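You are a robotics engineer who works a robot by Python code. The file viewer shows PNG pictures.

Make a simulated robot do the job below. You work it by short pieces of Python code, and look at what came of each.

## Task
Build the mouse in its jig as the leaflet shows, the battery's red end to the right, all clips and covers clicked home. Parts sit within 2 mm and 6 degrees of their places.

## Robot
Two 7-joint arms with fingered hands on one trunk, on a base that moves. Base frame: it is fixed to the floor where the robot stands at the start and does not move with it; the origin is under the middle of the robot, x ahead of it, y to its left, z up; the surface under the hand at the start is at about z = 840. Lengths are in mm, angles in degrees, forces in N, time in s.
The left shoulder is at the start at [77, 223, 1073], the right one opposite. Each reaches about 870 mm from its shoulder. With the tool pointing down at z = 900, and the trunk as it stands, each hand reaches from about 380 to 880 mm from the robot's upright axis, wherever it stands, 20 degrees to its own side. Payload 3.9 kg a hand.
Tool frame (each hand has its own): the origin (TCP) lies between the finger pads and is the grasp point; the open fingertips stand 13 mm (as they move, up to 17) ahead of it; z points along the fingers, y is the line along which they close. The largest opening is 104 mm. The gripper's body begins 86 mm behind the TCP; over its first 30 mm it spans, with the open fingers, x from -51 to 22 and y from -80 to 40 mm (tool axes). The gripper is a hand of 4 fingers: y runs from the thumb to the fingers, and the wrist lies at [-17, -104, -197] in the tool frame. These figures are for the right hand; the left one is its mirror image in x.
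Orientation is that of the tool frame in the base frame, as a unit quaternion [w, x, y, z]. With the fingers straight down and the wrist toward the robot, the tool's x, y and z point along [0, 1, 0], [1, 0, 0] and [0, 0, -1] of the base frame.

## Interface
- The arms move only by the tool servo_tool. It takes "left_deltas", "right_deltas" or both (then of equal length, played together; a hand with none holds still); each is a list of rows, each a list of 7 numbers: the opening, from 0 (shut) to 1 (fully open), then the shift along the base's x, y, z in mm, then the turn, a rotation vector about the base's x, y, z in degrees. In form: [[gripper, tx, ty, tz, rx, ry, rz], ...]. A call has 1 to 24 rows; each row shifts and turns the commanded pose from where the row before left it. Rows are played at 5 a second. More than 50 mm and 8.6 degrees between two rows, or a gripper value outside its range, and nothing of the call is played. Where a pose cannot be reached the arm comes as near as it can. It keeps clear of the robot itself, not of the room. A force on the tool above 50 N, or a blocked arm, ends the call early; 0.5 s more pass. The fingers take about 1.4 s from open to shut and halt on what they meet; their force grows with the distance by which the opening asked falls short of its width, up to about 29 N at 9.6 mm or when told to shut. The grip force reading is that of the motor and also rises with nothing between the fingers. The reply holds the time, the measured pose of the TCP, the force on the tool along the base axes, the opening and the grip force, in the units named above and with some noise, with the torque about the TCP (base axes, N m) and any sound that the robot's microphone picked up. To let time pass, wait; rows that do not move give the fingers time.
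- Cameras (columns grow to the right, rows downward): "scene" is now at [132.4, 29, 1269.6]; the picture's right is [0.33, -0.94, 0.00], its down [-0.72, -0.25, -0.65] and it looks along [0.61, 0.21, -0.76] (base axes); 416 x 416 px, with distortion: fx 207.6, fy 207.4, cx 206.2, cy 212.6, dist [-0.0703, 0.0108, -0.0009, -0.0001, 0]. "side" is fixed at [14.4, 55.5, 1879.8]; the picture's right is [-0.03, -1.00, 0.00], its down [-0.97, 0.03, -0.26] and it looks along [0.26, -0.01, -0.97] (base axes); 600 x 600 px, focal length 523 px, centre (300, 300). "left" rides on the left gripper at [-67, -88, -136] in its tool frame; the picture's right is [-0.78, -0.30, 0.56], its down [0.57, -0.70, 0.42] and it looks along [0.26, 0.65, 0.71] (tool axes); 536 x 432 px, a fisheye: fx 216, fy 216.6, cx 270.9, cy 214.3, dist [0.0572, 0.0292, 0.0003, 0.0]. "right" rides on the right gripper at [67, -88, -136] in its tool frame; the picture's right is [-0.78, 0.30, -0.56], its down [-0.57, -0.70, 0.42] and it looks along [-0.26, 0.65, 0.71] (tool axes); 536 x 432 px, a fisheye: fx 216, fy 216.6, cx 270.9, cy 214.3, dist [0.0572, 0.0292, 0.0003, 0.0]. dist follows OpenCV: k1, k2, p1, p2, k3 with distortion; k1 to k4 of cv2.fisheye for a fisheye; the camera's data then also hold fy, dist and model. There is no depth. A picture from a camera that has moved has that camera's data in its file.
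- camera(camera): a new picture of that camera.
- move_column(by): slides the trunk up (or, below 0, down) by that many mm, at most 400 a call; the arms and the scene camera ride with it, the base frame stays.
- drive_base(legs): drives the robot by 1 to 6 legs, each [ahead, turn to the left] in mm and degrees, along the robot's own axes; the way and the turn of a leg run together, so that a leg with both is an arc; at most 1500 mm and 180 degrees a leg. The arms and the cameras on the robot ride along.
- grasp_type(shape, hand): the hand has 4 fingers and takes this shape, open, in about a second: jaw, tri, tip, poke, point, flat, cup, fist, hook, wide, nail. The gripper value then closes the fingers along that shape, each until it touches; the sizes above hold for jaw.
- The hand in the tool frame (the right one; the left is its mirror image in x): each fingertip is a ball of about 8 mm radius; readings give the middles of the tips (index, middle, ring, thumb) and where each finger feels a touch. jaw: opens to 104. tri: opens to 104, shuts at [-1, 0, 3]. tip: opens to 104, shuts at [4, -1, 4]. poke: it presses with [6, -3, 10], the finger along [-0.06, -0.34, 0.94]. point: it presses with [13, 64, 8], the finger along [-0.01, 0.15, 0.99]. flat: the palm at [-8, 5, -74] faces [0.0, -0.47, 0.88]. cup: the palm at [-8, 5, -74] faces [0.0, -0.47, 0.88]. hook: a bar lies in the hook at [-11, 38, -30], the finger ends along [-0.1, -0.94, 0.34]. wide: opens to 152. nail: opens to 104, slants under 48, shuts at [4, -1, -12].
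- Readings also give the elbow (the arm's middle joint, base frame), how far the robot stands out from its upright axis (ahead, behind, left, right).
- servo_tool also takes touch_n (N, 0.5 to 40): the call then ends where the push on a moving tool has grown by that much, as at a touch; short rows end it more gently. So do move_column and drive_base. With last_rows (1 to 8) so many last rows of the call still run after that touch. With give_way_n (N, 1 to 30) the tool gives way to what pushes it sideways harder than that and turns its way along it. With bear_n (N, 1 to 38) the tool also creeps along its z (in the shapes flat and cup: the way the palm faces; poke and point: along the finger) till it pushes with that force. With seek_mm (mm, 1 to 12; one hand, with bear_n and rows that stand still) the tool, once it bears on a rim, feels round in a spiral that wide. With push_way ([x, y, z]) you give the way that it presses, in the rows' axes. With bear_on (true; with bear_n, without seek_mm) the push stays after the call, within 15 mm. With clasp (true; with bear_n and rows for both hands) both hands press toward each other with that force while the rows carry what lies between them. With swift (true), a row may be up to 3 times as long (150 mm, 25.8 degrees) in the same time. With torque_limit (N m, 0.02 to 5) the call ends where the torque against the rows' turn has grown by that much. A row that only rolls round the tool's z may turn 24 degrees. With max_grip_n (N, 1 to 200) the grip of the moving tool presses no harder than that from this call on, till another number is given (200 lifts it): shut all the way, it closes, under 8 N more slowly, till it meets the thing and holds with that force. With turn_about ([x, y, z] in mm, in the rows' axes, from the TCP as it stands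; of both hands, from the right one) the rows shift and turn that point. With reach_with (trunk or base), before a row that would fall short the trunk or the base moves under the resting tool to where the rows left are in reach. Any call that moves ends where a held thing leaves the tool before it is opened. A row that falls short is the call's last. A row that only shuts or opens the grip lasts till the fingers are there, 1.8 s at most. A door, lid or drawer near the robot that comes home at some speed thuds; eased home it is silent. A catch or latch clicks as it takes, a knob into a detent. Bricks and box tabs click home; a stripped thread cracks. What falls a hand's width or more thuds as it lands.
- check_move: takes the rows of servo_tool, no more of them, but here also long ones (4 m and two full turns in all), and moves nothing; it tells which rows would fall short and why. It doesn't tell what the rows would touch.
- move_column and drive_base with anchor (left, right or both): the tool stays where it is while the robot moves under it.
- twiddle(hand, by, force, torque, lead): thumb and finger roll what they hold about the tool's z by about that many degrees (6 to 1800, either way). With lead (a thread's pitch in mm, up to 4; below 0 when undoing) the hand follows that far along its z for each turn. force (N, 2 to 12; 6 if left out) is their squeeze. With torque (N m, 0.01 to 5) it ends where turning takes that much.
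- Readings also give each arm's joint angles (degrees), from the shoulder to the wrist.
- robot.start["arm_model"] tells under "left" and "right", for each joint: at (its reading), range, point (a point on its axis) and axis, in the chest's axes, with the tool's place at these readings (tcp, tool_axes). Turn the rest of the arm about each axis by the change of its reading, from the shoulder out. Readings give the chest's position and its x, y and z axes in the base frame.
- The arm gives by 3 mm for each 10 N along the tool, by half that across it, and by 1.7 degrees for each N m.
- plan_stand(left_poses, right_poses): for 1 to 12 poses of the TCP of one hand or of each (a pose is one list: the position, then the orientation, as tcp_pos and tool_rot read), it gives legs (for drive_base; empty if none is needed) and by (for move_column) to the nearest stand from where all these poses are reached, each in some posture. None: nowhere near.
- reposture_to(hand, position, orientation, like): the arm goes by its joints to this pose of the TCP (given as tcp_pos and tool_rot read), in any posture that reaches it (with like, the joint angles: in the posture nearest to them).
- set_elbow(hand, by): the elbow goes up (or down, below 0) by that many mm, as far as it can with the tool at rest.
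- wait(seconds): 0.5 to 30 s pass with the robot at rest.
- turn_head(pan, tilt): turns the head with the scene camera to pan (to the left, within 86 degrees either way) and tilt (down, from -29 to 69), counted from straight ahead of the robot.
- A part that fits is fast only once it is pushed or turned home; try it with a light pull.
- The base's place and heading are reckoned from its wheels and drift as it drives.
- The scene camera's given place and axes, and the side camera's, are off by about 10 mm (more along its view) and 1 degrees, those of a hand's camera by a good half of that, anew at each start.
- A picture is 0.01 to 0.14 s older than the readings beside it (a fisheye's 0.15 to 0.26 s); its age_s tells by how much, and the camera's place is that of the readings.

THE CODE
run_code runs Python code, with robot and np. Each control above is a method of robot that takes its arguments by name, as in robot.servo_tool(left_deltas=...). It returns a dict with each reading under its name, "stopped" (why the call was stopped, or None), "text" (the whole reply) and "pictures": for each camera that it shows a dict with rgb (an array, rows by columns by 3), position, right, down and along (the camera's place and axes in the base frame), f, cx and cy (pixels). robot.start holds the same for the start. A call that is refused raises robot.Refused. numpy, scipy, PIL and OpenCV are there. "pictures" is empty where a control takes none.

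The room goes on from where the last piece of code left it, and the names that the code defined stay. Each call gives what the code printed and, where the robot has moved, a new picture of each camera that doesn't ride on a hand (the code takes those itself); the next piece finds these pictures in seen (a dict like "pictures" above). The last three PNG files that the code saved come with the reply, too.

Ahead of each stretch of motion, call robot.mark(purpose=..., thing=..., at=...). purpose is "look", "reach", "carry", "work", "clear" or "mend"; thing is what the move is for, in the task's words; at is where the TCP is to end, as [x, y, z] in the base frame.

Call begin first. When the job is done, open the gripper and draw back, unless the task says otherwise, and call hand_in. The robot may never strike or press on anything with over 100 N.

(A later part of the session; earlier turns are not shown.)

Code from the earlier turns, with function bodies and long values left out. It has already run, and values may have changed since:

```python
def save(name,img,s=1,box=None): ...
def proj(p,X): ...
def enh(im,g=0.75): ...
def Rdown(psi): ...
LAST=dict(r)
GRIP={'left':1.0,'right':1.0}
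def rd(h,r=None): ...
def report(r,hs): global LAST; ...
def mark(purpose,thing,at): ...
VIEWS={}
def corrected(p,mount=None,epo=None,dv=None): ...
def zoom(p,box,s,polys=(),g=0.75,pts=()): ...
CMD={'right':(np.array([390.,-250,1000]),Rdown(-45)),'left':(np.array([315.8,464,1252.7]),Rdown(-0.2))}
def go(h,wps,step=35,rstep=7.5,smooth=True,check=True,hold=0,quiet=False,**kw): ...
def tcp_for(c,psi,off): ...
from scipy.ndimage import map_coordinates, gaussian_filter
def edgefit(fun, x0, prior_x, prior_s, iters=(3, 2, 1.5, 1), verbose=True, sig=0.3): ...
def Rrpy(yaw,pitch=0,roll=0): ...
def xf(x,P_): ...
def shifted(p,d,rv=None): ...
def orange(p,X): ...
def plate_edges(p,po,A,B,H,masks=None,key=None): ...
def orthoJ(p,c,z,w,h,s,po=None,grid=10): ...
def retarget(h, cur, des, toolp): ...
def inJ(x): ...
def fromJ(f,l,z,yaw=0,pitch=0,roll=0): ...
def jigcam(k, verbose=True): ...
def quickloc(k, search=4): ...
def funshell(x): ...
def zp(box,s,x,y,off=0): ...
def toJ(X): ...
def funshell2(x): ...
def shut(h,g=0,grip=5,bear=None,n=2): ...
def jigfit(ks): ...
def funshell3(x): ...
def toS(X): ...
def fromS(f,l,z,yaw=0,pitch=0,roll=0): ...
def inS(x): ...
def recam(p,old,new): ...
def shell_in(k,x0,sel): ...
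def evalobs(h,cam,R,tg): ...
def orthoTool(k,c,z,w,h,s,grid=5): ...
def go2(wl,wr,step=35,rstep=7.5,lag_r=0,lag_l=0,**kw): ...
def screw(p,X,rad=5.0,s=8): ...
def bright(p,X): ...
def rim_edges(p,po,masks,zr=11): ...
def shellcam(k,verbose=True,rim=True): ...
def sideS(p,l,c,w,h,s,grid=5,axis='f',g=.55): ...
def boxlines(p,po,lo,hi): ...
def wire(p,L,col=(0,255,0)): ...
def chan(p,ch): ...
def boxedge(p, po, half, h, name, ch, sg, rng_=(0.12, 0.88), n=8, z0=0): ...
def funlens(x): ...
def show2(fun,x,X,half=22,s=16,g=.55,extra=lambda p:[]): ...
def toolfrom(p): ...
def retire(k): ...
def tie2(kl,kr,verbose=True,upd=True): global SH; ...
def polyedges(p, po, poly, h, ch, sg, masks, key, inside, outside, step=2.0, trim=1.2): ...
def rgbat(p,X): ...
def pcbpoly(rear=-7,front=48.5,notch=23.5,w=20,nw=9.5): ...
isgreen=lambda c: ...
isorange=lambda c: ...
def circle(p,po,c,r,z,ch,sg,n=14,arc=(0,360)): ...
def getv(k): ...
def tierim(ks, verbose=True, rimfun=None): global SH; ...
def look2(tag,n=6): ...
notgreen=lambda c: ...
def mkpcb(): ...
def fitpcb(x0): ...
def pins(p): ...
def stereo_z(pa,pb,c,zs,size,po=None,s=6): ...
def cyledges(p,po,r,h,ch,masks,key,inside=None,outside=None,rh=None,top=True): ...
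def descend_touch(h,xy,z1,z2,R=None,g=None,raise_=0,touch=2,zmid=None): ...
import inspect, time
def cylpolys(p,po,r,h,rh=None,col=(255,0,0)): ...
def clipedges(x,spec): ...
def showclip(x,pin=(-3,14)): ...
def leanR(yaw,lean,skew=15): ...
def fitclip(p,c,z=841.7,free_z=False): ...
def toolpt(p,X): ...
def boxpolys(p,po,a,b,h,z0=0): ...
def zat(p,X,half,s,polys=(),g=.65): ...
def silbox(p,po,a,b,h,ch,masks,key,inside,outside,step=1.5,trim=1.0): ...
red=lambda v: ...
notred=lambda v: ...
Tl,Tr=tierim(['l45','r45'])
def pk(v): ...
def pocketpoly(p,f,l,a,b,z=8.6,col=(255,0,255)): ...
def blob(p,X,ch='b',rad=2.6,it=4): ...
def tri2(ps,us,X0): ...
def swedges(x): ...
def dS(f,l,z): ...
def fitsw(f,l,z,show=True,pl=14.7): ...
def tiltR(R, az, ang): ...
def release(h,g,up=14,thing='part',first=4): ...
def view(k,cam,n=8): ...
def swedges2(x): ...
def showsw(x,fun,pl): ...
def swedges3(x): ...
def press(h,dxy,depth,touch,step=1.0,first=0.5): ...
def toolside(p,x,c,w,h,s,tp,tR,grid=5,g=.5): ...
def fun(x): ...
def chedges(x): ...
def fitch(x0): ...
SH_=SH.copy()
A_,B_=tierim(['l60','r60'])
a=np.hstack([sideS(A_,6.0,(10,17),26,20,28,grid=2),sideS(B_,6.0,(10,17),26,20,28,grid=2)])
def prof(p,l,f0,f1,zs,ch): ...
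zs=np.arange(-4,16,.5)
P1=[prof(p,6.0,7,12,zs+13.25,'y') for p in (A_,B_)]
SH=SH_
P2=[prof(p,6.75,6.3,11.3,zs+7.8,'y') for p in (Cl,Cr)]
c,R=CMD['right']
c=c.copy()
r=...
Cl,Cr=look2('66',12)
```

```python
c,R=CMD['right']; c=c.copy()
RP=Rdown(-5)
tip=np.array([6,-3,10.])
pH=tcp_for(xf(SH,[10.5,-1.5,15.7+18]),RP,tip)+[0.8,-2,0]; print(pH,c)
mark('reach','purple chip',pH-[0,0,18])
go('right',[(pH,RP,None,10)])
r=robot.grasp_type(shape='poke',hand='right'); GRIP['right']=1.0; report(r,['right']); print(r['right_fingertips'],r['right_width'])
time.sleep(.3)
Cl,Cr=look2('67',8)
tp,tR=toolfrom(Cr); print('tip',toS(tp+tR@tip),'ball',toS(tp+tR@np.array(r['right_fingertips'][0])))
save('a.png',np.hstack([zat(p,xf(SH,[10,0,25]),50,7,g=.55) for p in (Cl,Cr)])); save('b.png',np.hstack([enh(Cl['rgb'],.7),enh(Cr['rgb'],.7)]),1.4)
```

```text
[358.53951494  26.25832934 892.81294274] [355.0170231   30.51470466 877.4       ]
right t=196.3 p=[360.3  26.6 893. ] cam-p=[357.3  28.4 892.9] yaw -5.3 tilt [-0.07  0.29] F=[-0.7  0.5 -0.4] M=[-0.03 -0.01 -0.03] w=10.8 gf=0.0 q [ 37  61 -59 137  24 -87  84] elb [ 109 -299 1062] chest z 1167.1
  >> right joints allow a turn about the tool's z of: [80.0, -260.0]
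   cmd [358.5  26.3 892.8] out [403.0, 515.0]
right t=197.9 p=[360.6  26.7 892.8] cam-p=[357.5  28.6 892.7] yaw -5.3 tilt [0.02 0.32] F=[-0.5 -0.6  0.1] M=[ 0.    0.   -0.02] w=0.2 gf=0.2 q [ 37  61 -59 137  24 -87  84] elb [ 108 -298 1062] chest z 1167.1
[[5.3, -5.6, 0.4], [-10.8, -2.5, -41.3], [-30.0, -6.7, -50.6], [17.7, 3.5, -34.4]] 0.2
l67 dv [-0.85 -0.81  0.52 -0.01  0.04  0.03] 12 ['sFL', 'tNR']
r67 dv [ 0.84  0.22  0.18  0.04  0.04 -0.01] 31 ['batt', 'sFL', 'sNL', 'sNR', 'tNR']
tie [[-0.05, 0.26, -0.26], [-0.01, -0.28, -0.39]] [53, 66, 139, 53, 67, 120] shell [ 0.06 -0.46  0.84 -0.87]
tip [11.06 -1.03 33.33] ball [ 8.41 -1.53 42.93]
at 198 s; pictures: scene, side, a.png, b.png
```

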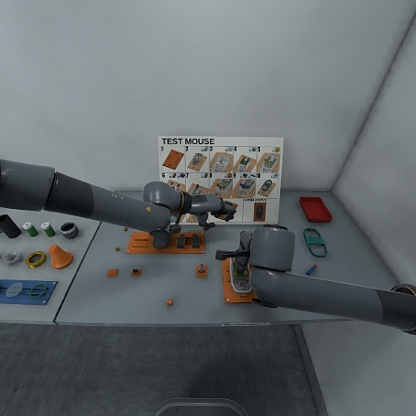

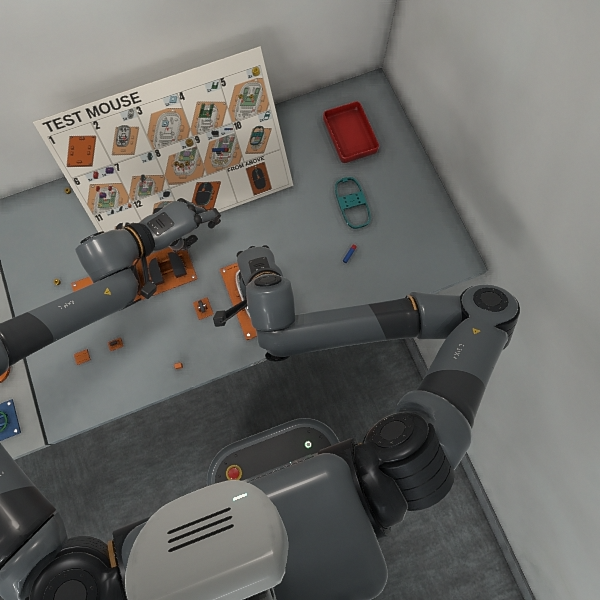

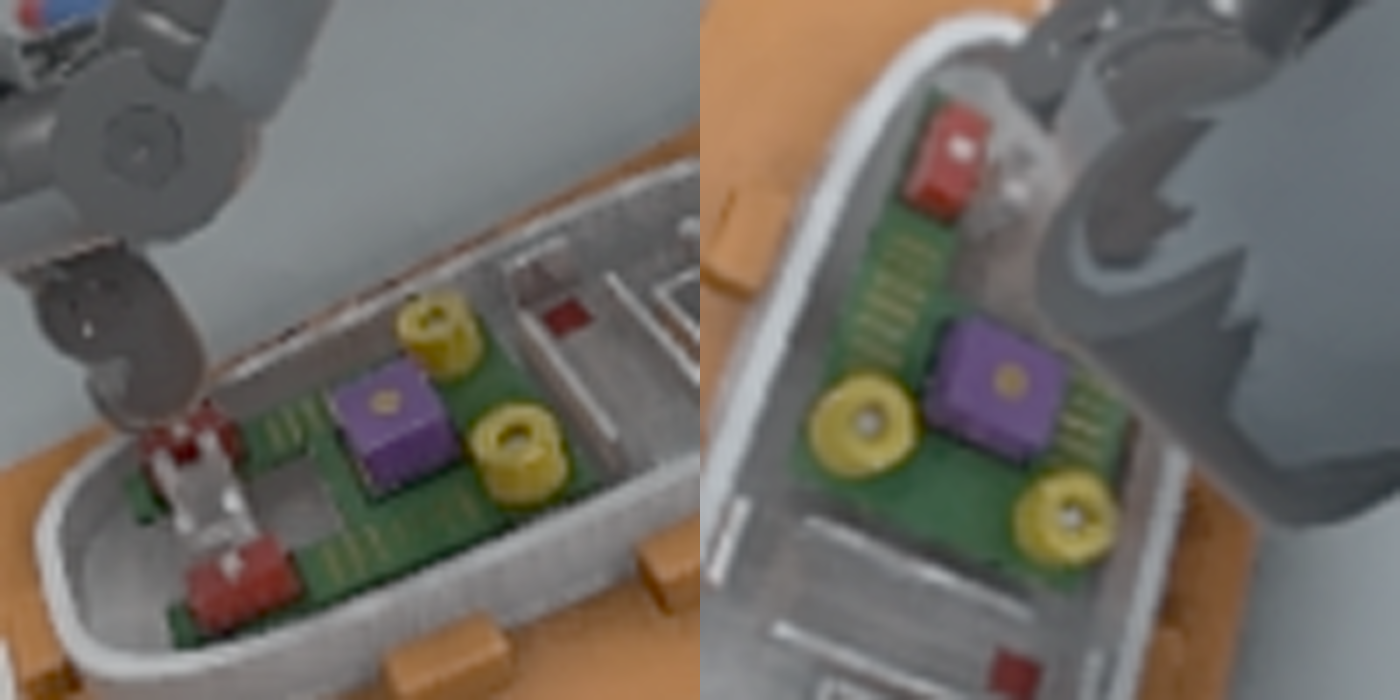

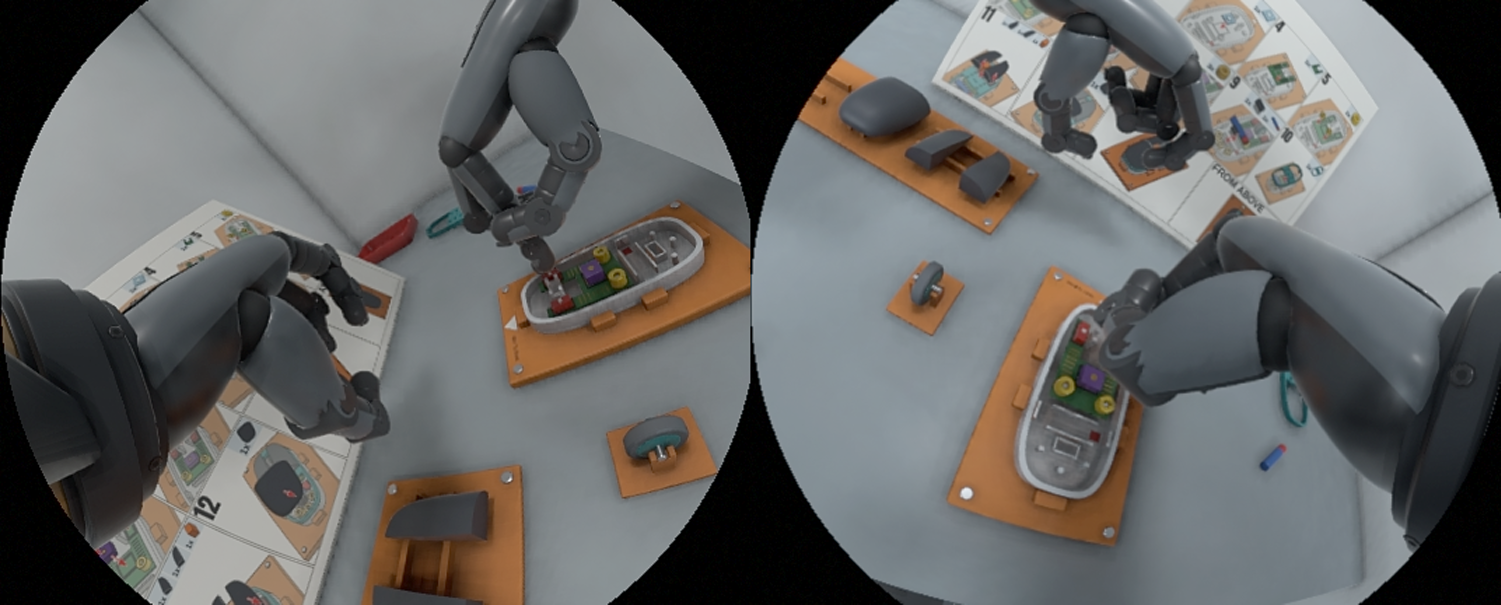

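```python
Cl,Cr=look2('68',4)
tp,tR=toolfrom(Cr)
ims=[]
for p in (Cl,Cr):
    pts=[(proj(p,tp+tR@np.array(t)),col) for t,col in zip(LAST['right_fingertips']+[[6,-3,10]],[(255,0,0),(0,255,0),(0,0,255),(255,255,0),(255,0,255)])]
    c_=np.round(proj(p,xf(SH,[10,0,45]))).astype(int); box=np.array([c_[0]-70,c_[1]-70,c_[0]+70,c_[1]+70])
    ims.append(zoom(p,box,5,[(proj(p,xf(SH,np.array([[9,0,15.7],[9,0,60]]))),(0,255,255))],g=.55,pts=pts))
save('a.png',np.hstack(ims)); print(LAST['text'])
```

```text
l68 dv [-0.84 -0.8   0.51 -0.01  0.04  0.03] 12 ['sFL', 'tNR']
r68 dv [ 0.83  0.22  0.18  0.04  0.04 -0.01] 31 ['batt', 'sFL', 'sNL', 'sNR', 'tNR']
tie [[-0.03, 0.29, -0.23], [0.01, -0.26, -0.34]] [53, 66, 138, 53, 67, 120] shell [ 0.07 -0.47  0.84 -0.86]
t: 197.9
left_tcp_pos: [433.7, 245.3, 910.9]
left_tool_rot: [0.205, 0.919, 0.33, 0.075]
left_force: [-0.5, -0.5, -0.2]
left_moment: [0.0, -0.01, 0.0]
left_width: 32.0
left_grasp_force: 0.0
left_shape: nail
left_fingertips: [[-8.7, 23.0, -12.6], [10.2, -3.0, -46.0], [30.8, -7.1, -53.8], [-1.0, -24.8, -12.4]]
left_joint angles: [96.0, 46.4, -117.1, 97.7, 72.2, 13.9, 24.4]
left_elbow: [69.8, 522.2, 1237.1]
right_tcp_pos: [331.5, 144.4, 892.8]
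right_tool_rot: [-0.003, 0.616, 0.788, 0.002]
right_force: [-0.3, -0.7, 0.1]
right_moment: [0.0, 0.0, -0.02]
right_width: 0.2
right_grasp_force: 0.2
right_shape: poke
right_fingertips: [[5.3, -5.6, 0.4], [-10.8, -2.5, -41.3], [-30.0, -6.7, -50.6], [17.7, 3.5, -34.4]]
right_joint angles: [36.7, 61.1, -59.3, 137.4, 23.9, -86.7, 84.3]
right_elbow: [200.6, -245.5, 1061.5]
trunk travel left (down, up): [-620.0, 320.0]
robot x, y, heading: [-159.0, 103.2, 19.3]
stands out: [655.0, 237.0, 403.0, 514.0]
chest position: [-161.1, 102.0, 1167.1]
chest axes: [[0.9449, 0.3275, -0.0001], [-0.3275, 0.9449, 0.0001], [0.0001, 0.0, 1.0]]
head pan, tilt: [0.0, 42.0]
at 198 s; pictures: a.png
```

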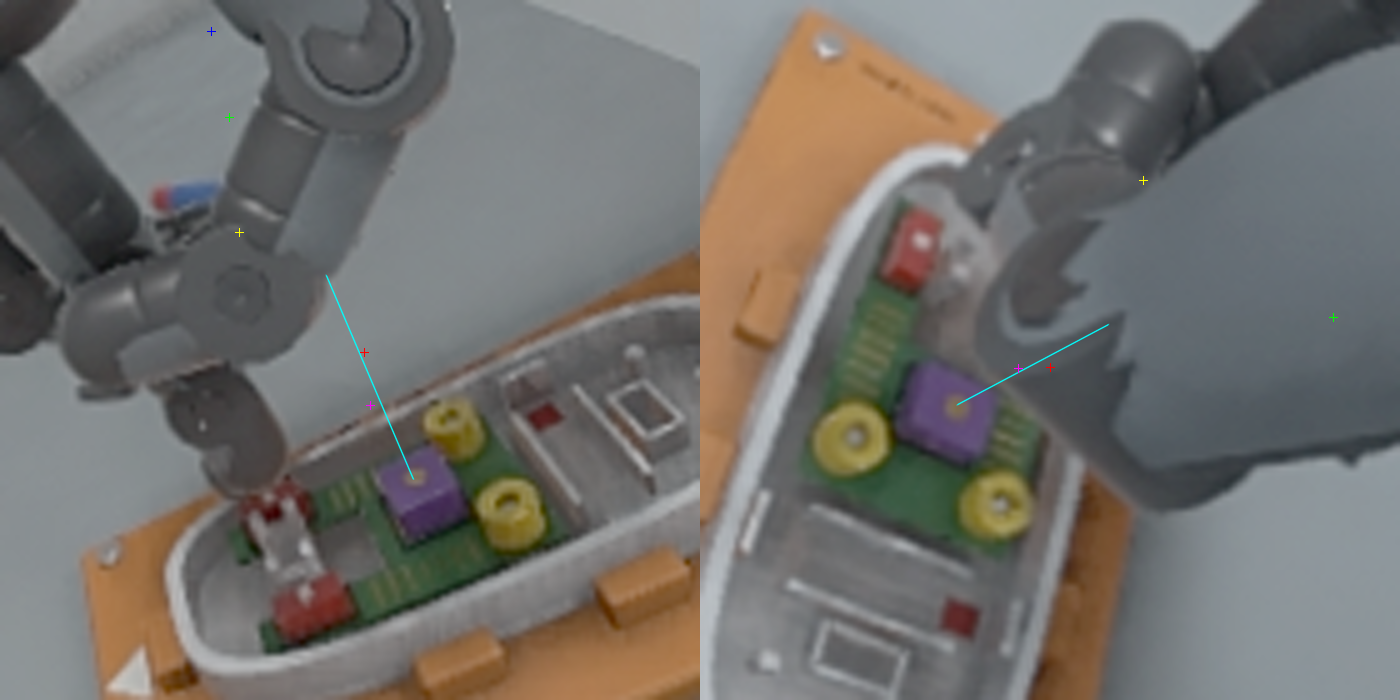

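```python
r=robot.wait(seconds=0.5); report(r,['right']); print(r['right_fingertips'])
Cl,Cr=look2('68',4)
tp,tR=toolfrom(Cr)
ims=[]
for p in (Cl,Cr):
    pts=[(proj(p,tp+tR@np.array(t)),col) for t,col in zip(LAST['right_fingertips']+[[6,-3,10]],[(255,0,0),(0,255,0),(0,0,255),(255,255,0),(255,0,255)])]
    c_=np.round(proj(p,xf(SH,[10,0,45]))).astype(int); box=np.array([c_[0]-70,c_[1]-70,c_[0]+70,c_[1]+70])
    ims.append(zoom(p,box,5,[(proj(p,xf(SH,np.array([[9,0,15.7],[9,0,60]]))),(0,255,255))],g=.55,pts=pts))
save('a.png',np.hstack(ims))
```

```text
right t=198.4 p=[360.7  26.6 892.7] cam-p=[357.7  28.5 892.6] yaw -5.3 tilt [-0.01  0.3 ] F=[-0.1  0.3 -1.2] M=[-0.01 -0.01 -0.01] w=0.2 gf=0.0 q [ 37  61 -59 137  24 -87  84] elb [ 108 -298 1062] chest z 1167.1
  >> left_mean force: [-0.32, -0.03, -0.11]
  >> right_mean force: [-0.08, -0.17, 0.43]
[[6.9, -13.7, -3.5], [-10.9, -2.5, -44.5], [-29.8, -6.3, -53.6], [18.6, 1.4, -34.3]]
l68 dv [-0.95 -0.79  0.53 -0.01  0.03  0.03] 12 ['sFL', 'tNR']
r68 dv [ 0.73  0.18  0.18  0.04  0.   -0.01] 31 ['batt', 'sFL', 'sNL', 'sNR', 'tNR']
tie [[0.01, 0.28, -0.18], [0.04, -0.26, -0.26]] [59, 66, 154, 50, 67, 120] shell [ 0.05 -0.48  0.84 -0.81]
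at 198 s; pictures: scene, side, a.png
```

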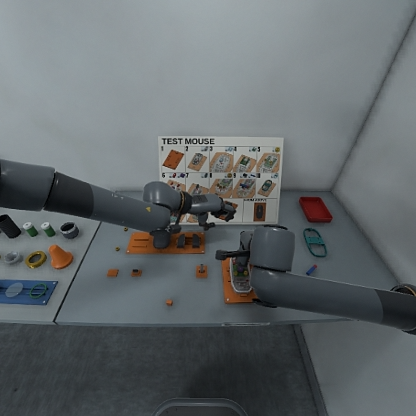

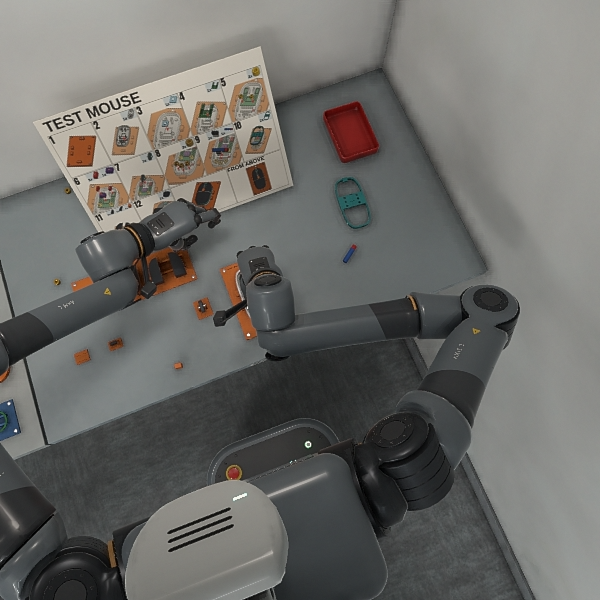

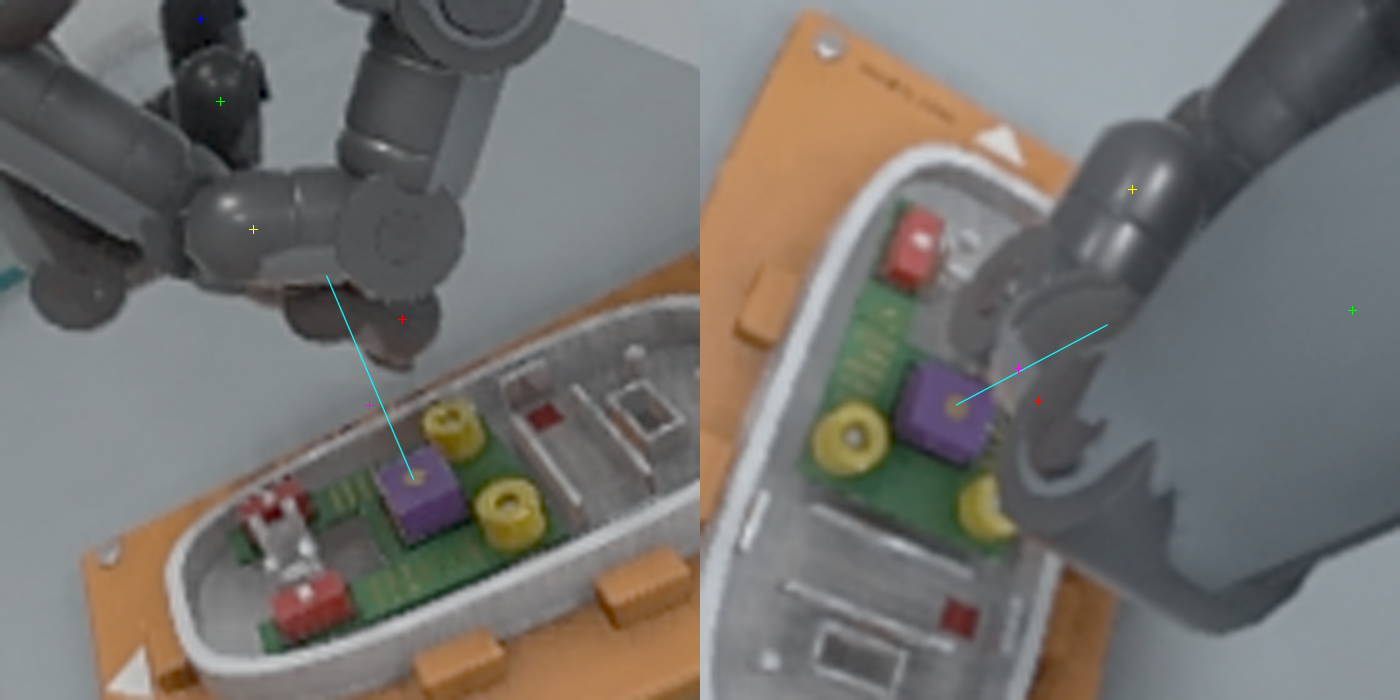

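```python
c,R=CMD['right']; c=c.copy()
r=go('right',[(c-[0,0,8],None,1.0,3)],hold=3,touch_n=2); print(r['right_fingertips'])
Cl,Cr=look2('69',4)
tp,tR=toolfrom(Cr); print('ball',toS(tp+tR@np.array(r['right_fingertips'][0])))
ims=[]
for p in (Cl,Cr):
    pts=[(proj(p,tp+tR@np.array(t)),col) for t,col in zip(LAST['right_fingertips']+[[6,-3,10]],[(255,0,0),(0,255,0),(0,0,255),(255,255,0),(255,0,255)])]
    c_=np.round(proj(p,xf(SH,[10,0,35]))).astype(int); box=np.array([c_[0]-50,c_[1]-50,c_[0]+50,c_[1]+50])
    ims.append(zoom(p,box,7,[(proj(p,xf(SH,np.array([[9,0,15.7],[9,0,60]]))),(0,255,255))],g=.55,pts=pts))
save('a.png',np.hstack(ims))
```

```text
right t=200.3 p=[359.3  27.2 884.9] cam-p=[357.1  29.6 884.4] yaw -5.3 tilt [-0.01  0.35] F=[-0.2 -0.   0.5] M=[ 0.01  0.01 -0.01] w=0.2 gf=0.0 q [ 36  61 -60 137  23 -86  84] elb [ 106 -298 1056] chest z 1167.1
  >> left_mean force: [-0.15, -0.07, -0.12]
  >> right_mean force: [-0.01, 0.03, 0.18]
  >> right joints allow a turn about the tool's z of: [80.0, -260.0]
   cmd [358.5  26.3 884.8] out [403.0, 514.0]
[[6.9, -13.7, -3.5], [-10.9, -2.5, -44.5], [-29.8, -6.3, -53.6], [17.2, -0.7, -35.1]]
l69 dv [-1.   -0.78  0.55 -0.01  0.03  0.03] 12 ['sFL', 'tNR']
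r69 dv [ 1.2  -0.72  0.64 -0.    0.01 -0.01] 30 ['batt', 'sFL', 'sNL', 'sNR', 'tNR']
tie [[-0.01, 0.22, -0.23], [-0.01, -0.23, -0.17]] [55, 66, 136, 47, 67, 120] shell [ 0.06 -0.48  0.84 -0.85]
ball [ 0.51  0.78 39.34]
at 200 s; pictures: scene, side, a.png
```

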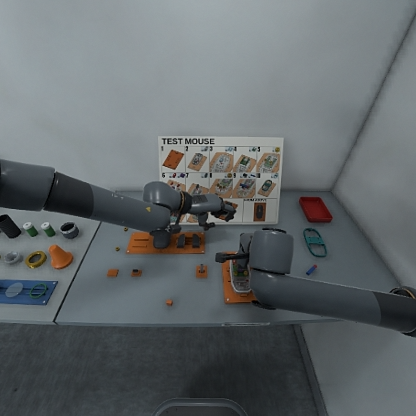

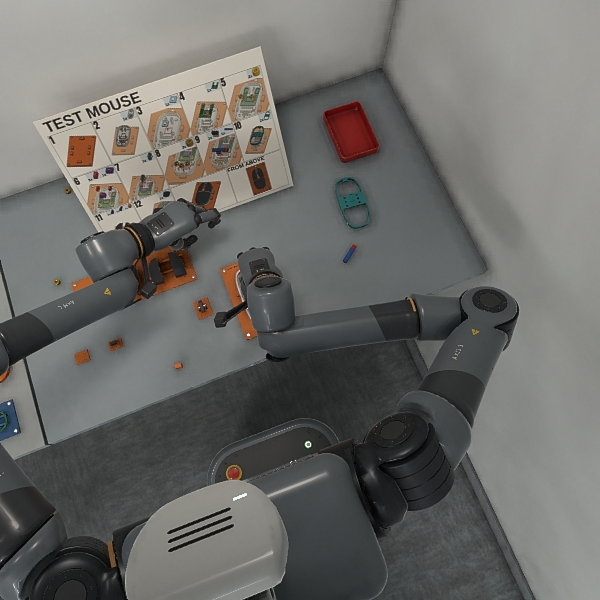

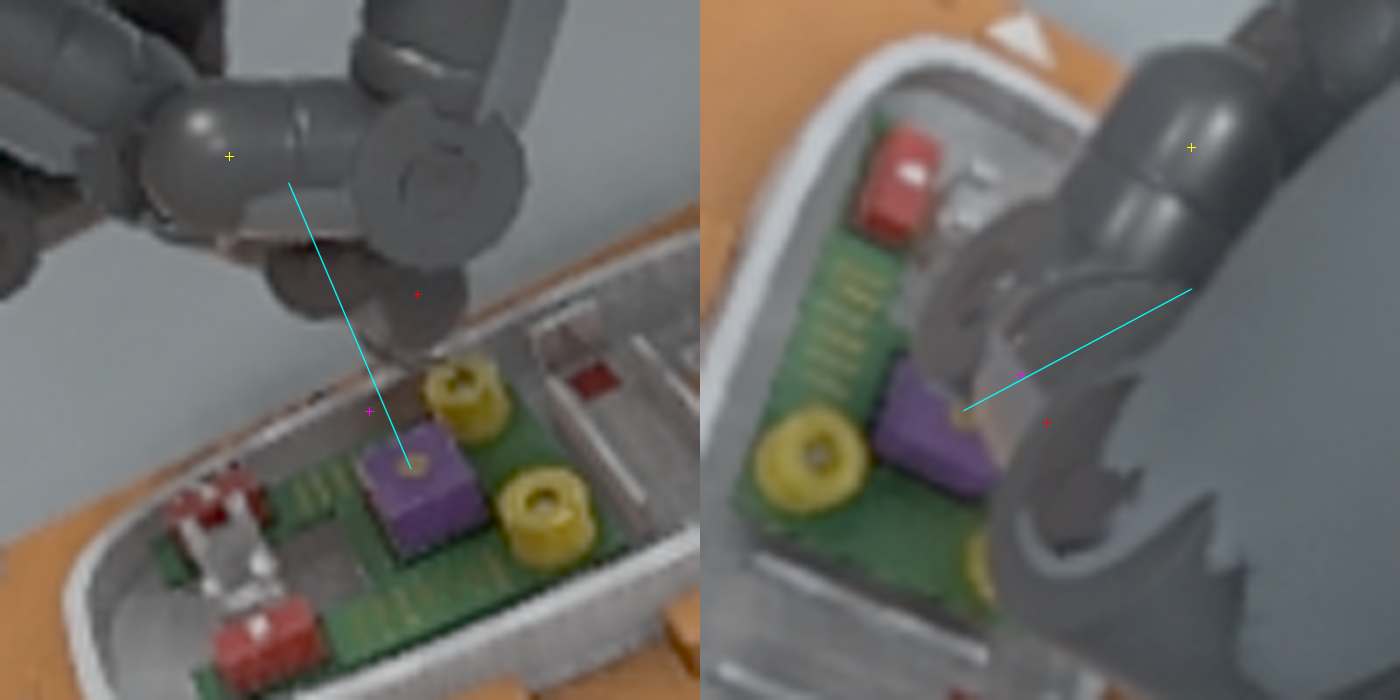

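```python
c,R=CMD['right']; c=c.copy()
mark('reach','purple chip',c+dS(10.5,-2,-16))
r=go('right',[(c+dS(10.5,-2.2,-6),None,1.0,5)],hold=3,touch_n=2,max_grip_n=200); print(r['right_fingertips'])
Cl,Cr=look2('70',4)
def showtip():
    tp,tR=toolfrom(Cr); print('ball',toS(tp+tR@np.array(LAST['right_fingertips'][0])))
    ims=[]
    for p in (Cl,Cr):
        pts=[(proj(p,tp+tR@np.array(t)),col) for t,col in zip(LAST['right_fingertips'],[(255,0,0),(0,255,0),(0,0,255),(255,255,0),(255,0,255)])]
        c_=np.round(proj(p,xf(SH,[10,0,22]))).astype(int); box=np.array([c_[0]-35,c_[1]-35,c_[0]+35,c_[1]+35])
        ims.append(zoom(p,box,10,[(proj(p,xf(SH,np.array([[9,0,15.7],[9,0,40]]))),(0,255,255))],g=.55,pts=pts))
    save('a.png',np.hstack(ims)); save('b.png',sideS(Cl,-1.5,(12,25),70,40,18,grid=5))
showtip()
```

```text
right t=201.9 p=[370.6  26.4 878.4] cam-p=[369.5  26.  879.5] yaw -5.4 tilt [-0.01  0.39] F=[ 0.4 -0.4  0.7] M=[-0.01  0.    0.03] w=0.2 gf=0.1 q [ 36  60 -60 134  23 -84  84] elb [ 108 -295 1058] chest z 1167.1
  >> left_mean force: [-0.16, 0.18, -0.07]
  >> right_mean force: [-0.33, 0.19, 0.25]
  >> right joints allow a turn about the tool's z of: [80.0, -250.0]
   cmd [369.1  24.1 878.8] out [403.0, 512.0]
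[[6.9, -13.7, -3.5], [-10.9, -2.5, -44.5], [-29.8, -6.3, -53.6], [17.2, -0.7, -35.1]]
l70 dv [-1.06 -0.8   0.69 -0.01  0.03  0.03] 13 ['sFL', 'tFR', 'tNR']
r70 dv [ 0.17  0.62 -0.11 -0.02  0.03  0.07] 29 ['batt', 'sFL', 'sNL', 'sNR', 'tNR']
tie [[0.02, 0.24, -0.28], [0.09, -0.29, -0.24]] [54, 66, 133, 58, 60, 121] shell [ 0.   -0.45  0.84 -0.8 ]
ball [11.94 -1.52 33.59]
at 202 s; pictures: scene, side, a.png, b.png
```

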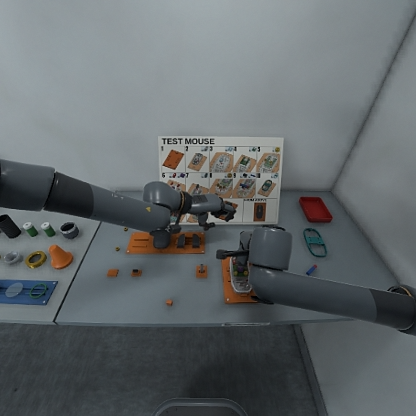

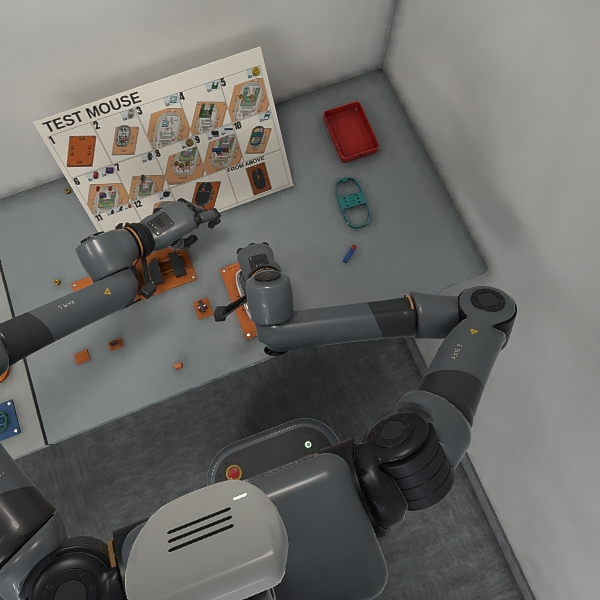

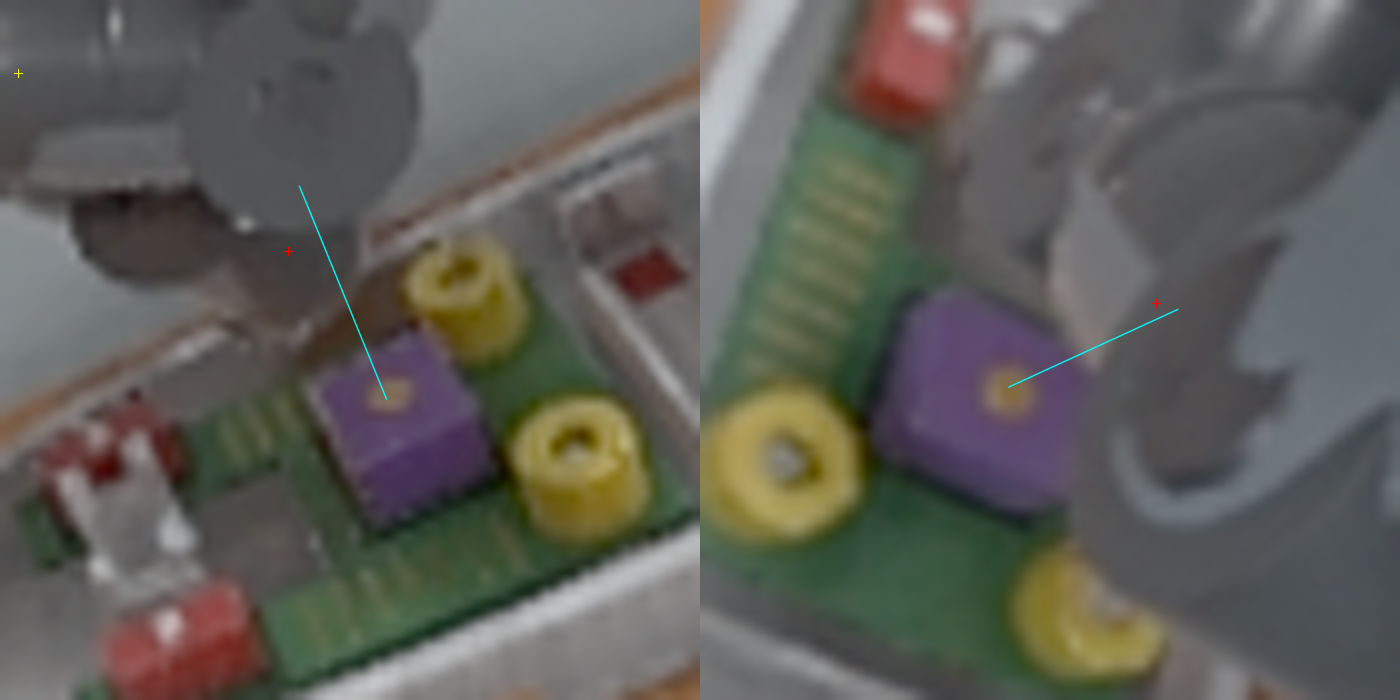

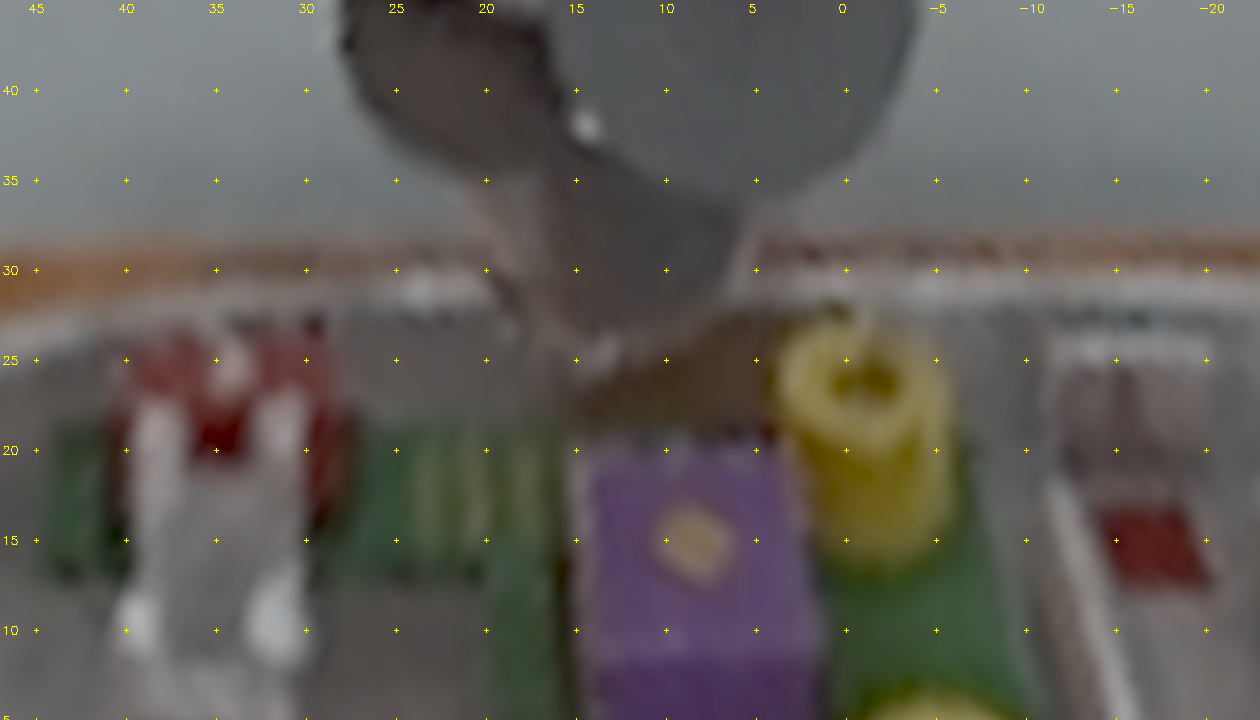

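```python
c,R=CMD['right']; c=c.copy()
xy=(c+dS(-3.2,0.5,0))[:2]
mark('work','purple chip',np.r_[xy,c[2]-11])
r=descend_touch('right',xy,c[2]-7,c[2]-14,touch=2)
time.sleep(.3)
Cl,Cr=look2('71',6); showtip()
xs=edgefit(chedges,np.r_[8.6,0,8.8,0,0,0,5.9,6.73,6.4],np.r_[8.6,0,8.8,0,0,0,5.9,6.73,6.4],np.array([2,2,2,5,8,8,.05,.05,.1]),iters=(2,1.5,1,1))
```

```text
right t=203.7 p=[367.3  27.5 869.7] cam-p=[365.9  28.4 870.4] yaw -5.3 tilt [-0.06  0.42] F=[-0.2 -1.   2.8] M=[0.01 0.06 0.  ] w=0.2 gf=0.0 q [ 35  60 -61 134  21 -84  84] elb [ 110 -295 1050] chest z 1167.2
  >> right_touch: [[9.7, -9.6, 7.0], -, -, -]
  >> right joints allow a turn about the tool's z of: [80.0, -250.0]
  >> stopped in row 6 (right hand): the force on the tool changed by as much as was asked; the commanded pose now lies on the row's line, as far along as the tool got
  STOPPED: stopped in row 6 (right hand): the force on the tool changed by as much as was asked; the commanded pose now lies on the row's line, as far along as the tool got
l71 dv [-0.82 -0.78  0.54 -0.    0.04  0.03] 12 ['sFL', 'tNR']
r71 dv [ 0.86 -0.83  0.18 -0.01 -0.   -0.  ] 27 ['batt', 'sFL', 'sNL', 'sNR', 'tNR']
tie [[-0.17, 0.22, -0.29], [-0.41, -0.24, -0.27]] [49, 66, 119, 51, 61, 114] shell [ 0.29 -0.44  0.84 -0.82]
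ball [10.19 -1.62 23.44]
x [ 9.36  1.64  8.05 -2.22 -1.05 10.07  5.92  6.73  6.44] 
sd [0.48 0.22 0.37 2.48 3.55 2.24 0.05 0.05 0.09]
edges [(8, 8, 0.17), (3, 4, 0.1), (4, 4, 0.4), (1, 5, 0.06), (4, 4, 0.14), (7, 8, 0.42), (8, 8, 0.06), (0, 3, None), (1, 6, 0.63), (0, 4, None), (3, 3, 0.72), (0, 3, None), (0, 3, None)]
at 204 s; pictures: scene, side, a.png, b.png
```

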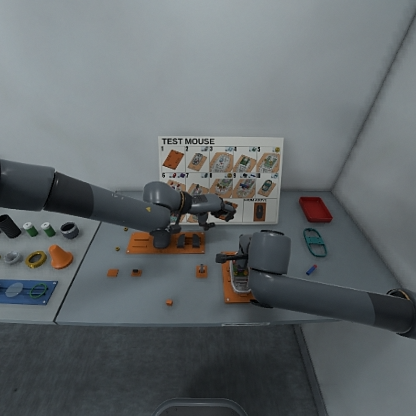

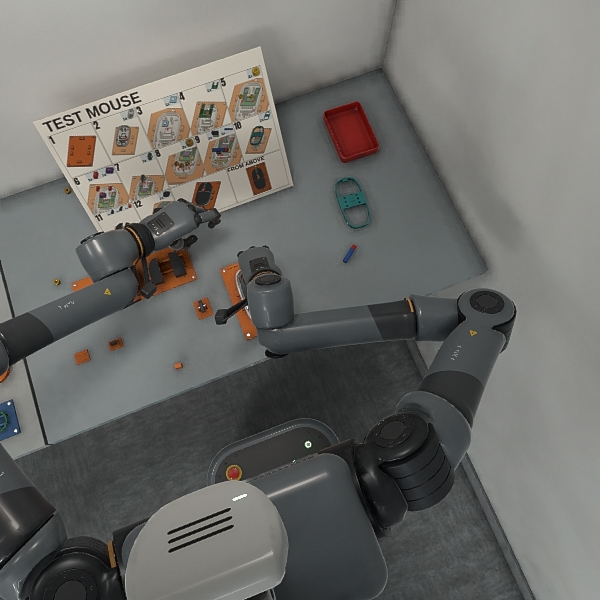

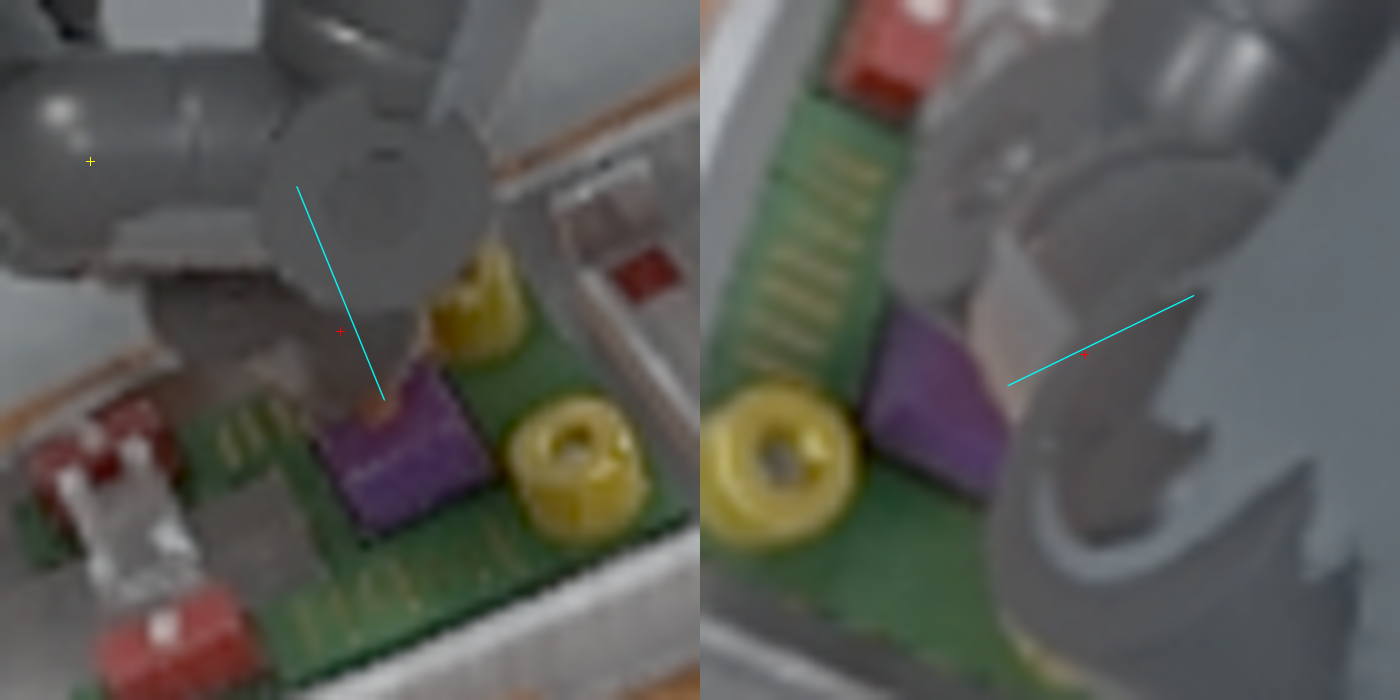

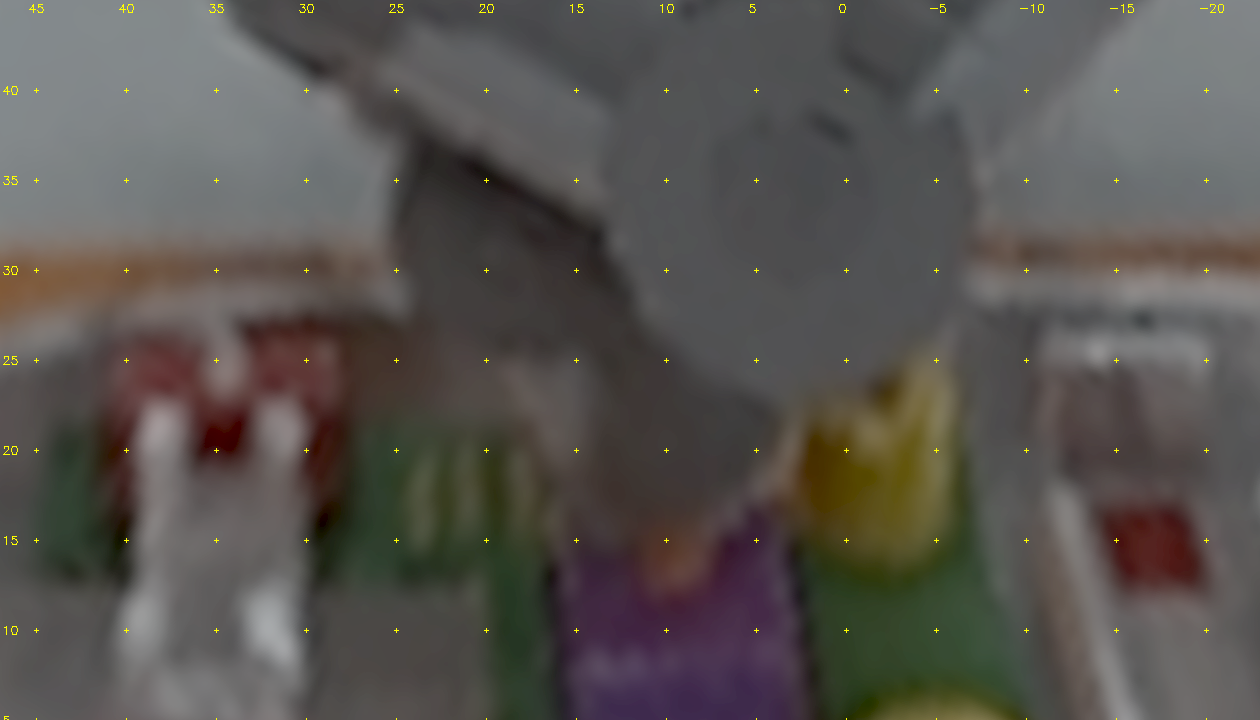

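```python
a=np.hstack([sideS(Cl,6.7,(10,12),26,20,24,grid=2),sideS(Cr,6.7,(10,12),26,20,24,grid=2)])
c,R=CMD['right']; z0=rd('right')[0][2]
mark('work','purple chip',c-[0,0,1])
r=robot.servo_tool(right_deltas=[[1,0,0,-1,0,0,0]]*6,touch_n=6); report(r,['right']); print('sank',rd('right')[0][2]-z0, r['right_fingertips'][0])
CMD['right']=(np.r_[c[:2],rd('right')[0][2]],R)
time.sleep(.3)
Cl,Cr=look2('72',8)
save('a.png',np.vstack([a,np.hstack([sideS(Cl,6.7,(10,12),26,20,24,grid=2),sideS(Cr,6.7,(10,12),26,20,24,grid=2)])]))
```

```text
right t=205.2 p=[367.4  25.3 870.2] cam-p=[367.9  28.2 869.1] yaw -5.3 tilt [-0.11  0.29] F=[ 0.3 -0.1  0.3] M=[-0.   -0.01  0.01] w=0.2 gf=0.0 q [ 35  60 -61 134  21 -84  84] elb [ 110 -295 1050] chest z 1167.0
  >> right_touch: [[6.3, -10.6, 5.8], -, -, -]
  >> right joints allow a turn about the tool's z of: [80.0, -250.0]
  >> heard: snap
  >> stopped in row 5 (right hand): the force on the tool changed by as much as was asked; the commanded pose now lies on the row's line, as far along as the tool got
  STOPPED: stopped in row 5 (right hand): the force on the tool changed by as much as was asked; the commanded pose now lies on the row's line, as far along as the tool got
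sank 0.5 [5.3, -3.3, 1.1]
l72 dv [-1.36 -1.01  0.54  0.01  0.04  0.01] 12 ['sFL', 'tNR']
r72 dv [-0.06 -0.35  0.74  0.08  0.04 -0.02] 27 ['batt', 'sFL', 'sNL', 'sNR', 'tNR']
tie [[0.09, 0.14, -0.39], [0.74, -0.28, -0.22]] [49, 66, 119, 52, 60, 114] shell [-0.12 -0.36  0.84 -0.7 ]
at 205 s; pictures: scene, side, a.png
```

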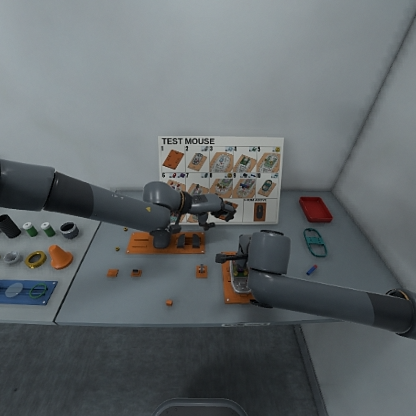

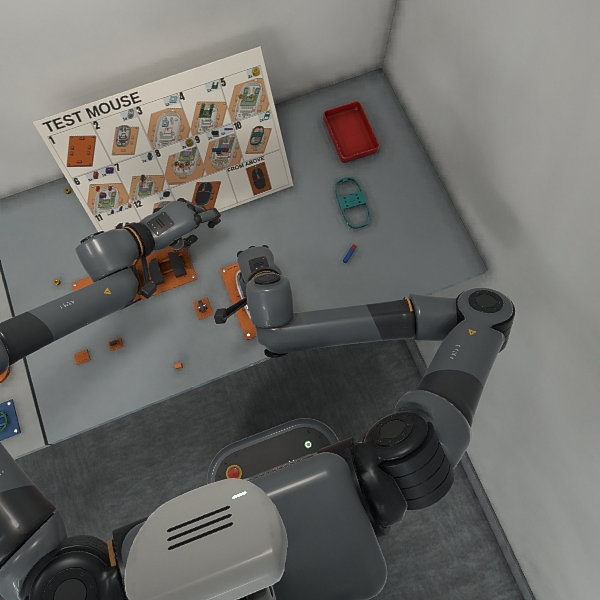

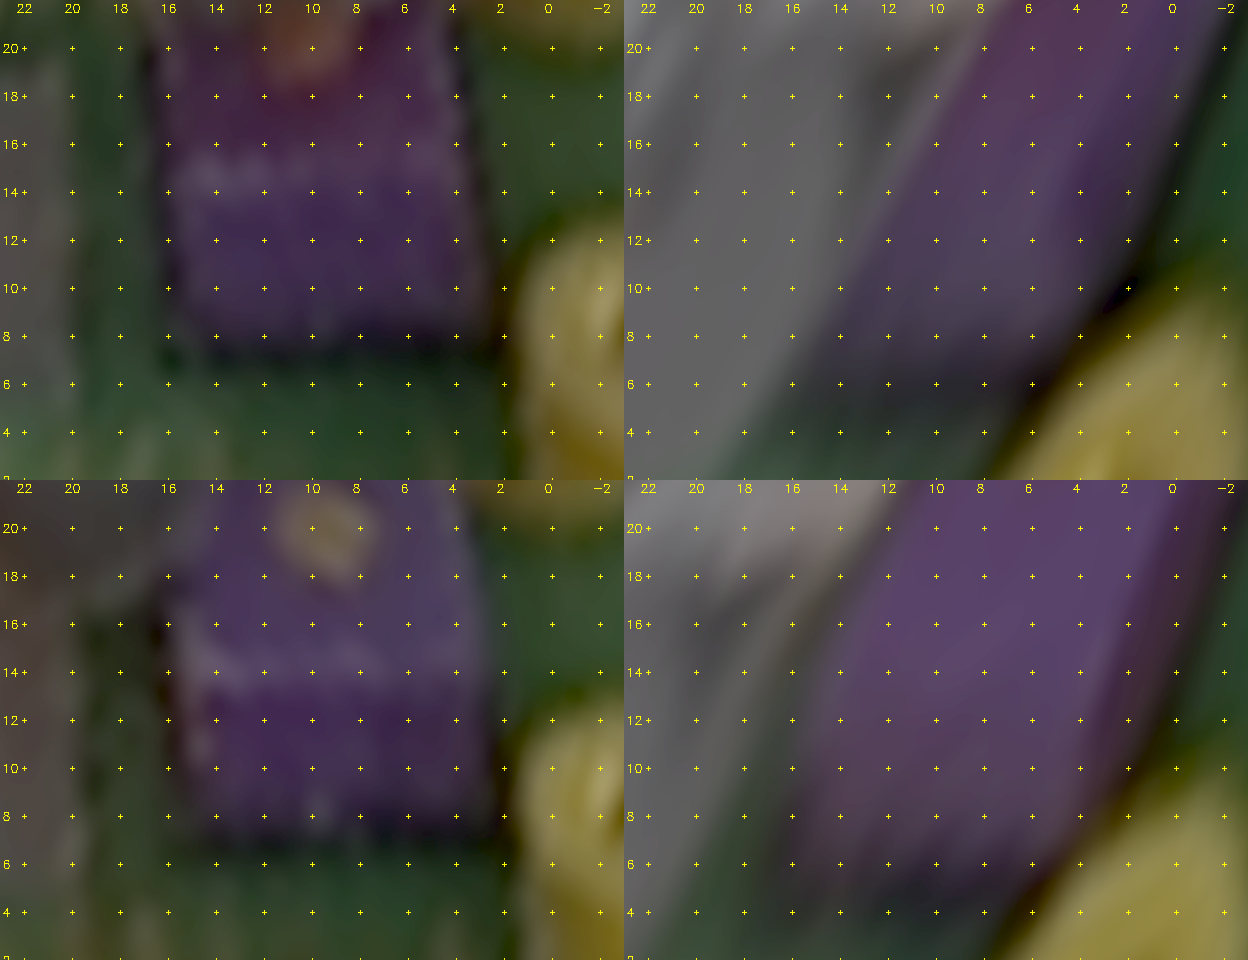

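```python
Wv=[corrected(getv(k)) for k in ('l72','r72','r70','r45' if False else 'r53')]
save('a.png',np.hstack([zat(p,[352,148,858],38,9,g=.6) for p in Wv[:2]]))
others=[(k,corrected(VIEWS[k])) for k in VIEWS if k[0] in 'lr']
for k,v in others:
    u=proj(v,np.array([352,148,858.])); d=np.linalg.norm(v['position']-[352,148,858])
    if 15<u[0]<520 and 15<u[1]<415 and d<300: print(k,round(d),np.round(v['position']),np.round(u))
save('b.png',np.hstack([zat(Tr,[352,148,858],20,14,g=.6),zat(corrected(VIEWS['l21']),[352,148,858],40,7,g=.6)]))
```

```text
r8 254 [ 279.  -38. 1014.] [280. 184.]
l2 206 [ 221.  121. 1015.] [341. 269.]
l13 206 [ 222.  121. 1016.] [342. 269.]
r13 274 [ 270.  -42. 1037.] [268. 189.]
l20 206 [ 222.  122. 1016.] [342. 269.]
l21 153 [370. 202. 999.] [480. 316.]
r21 162 [ 285.  112. 1001.] [121. 204.]
r26 293 [ 387. -111.  992.] [127. 148.]
l34 151 [370. 204. 997.] [479. 312.]
at 205 s; pictures: a.png, b.png
```

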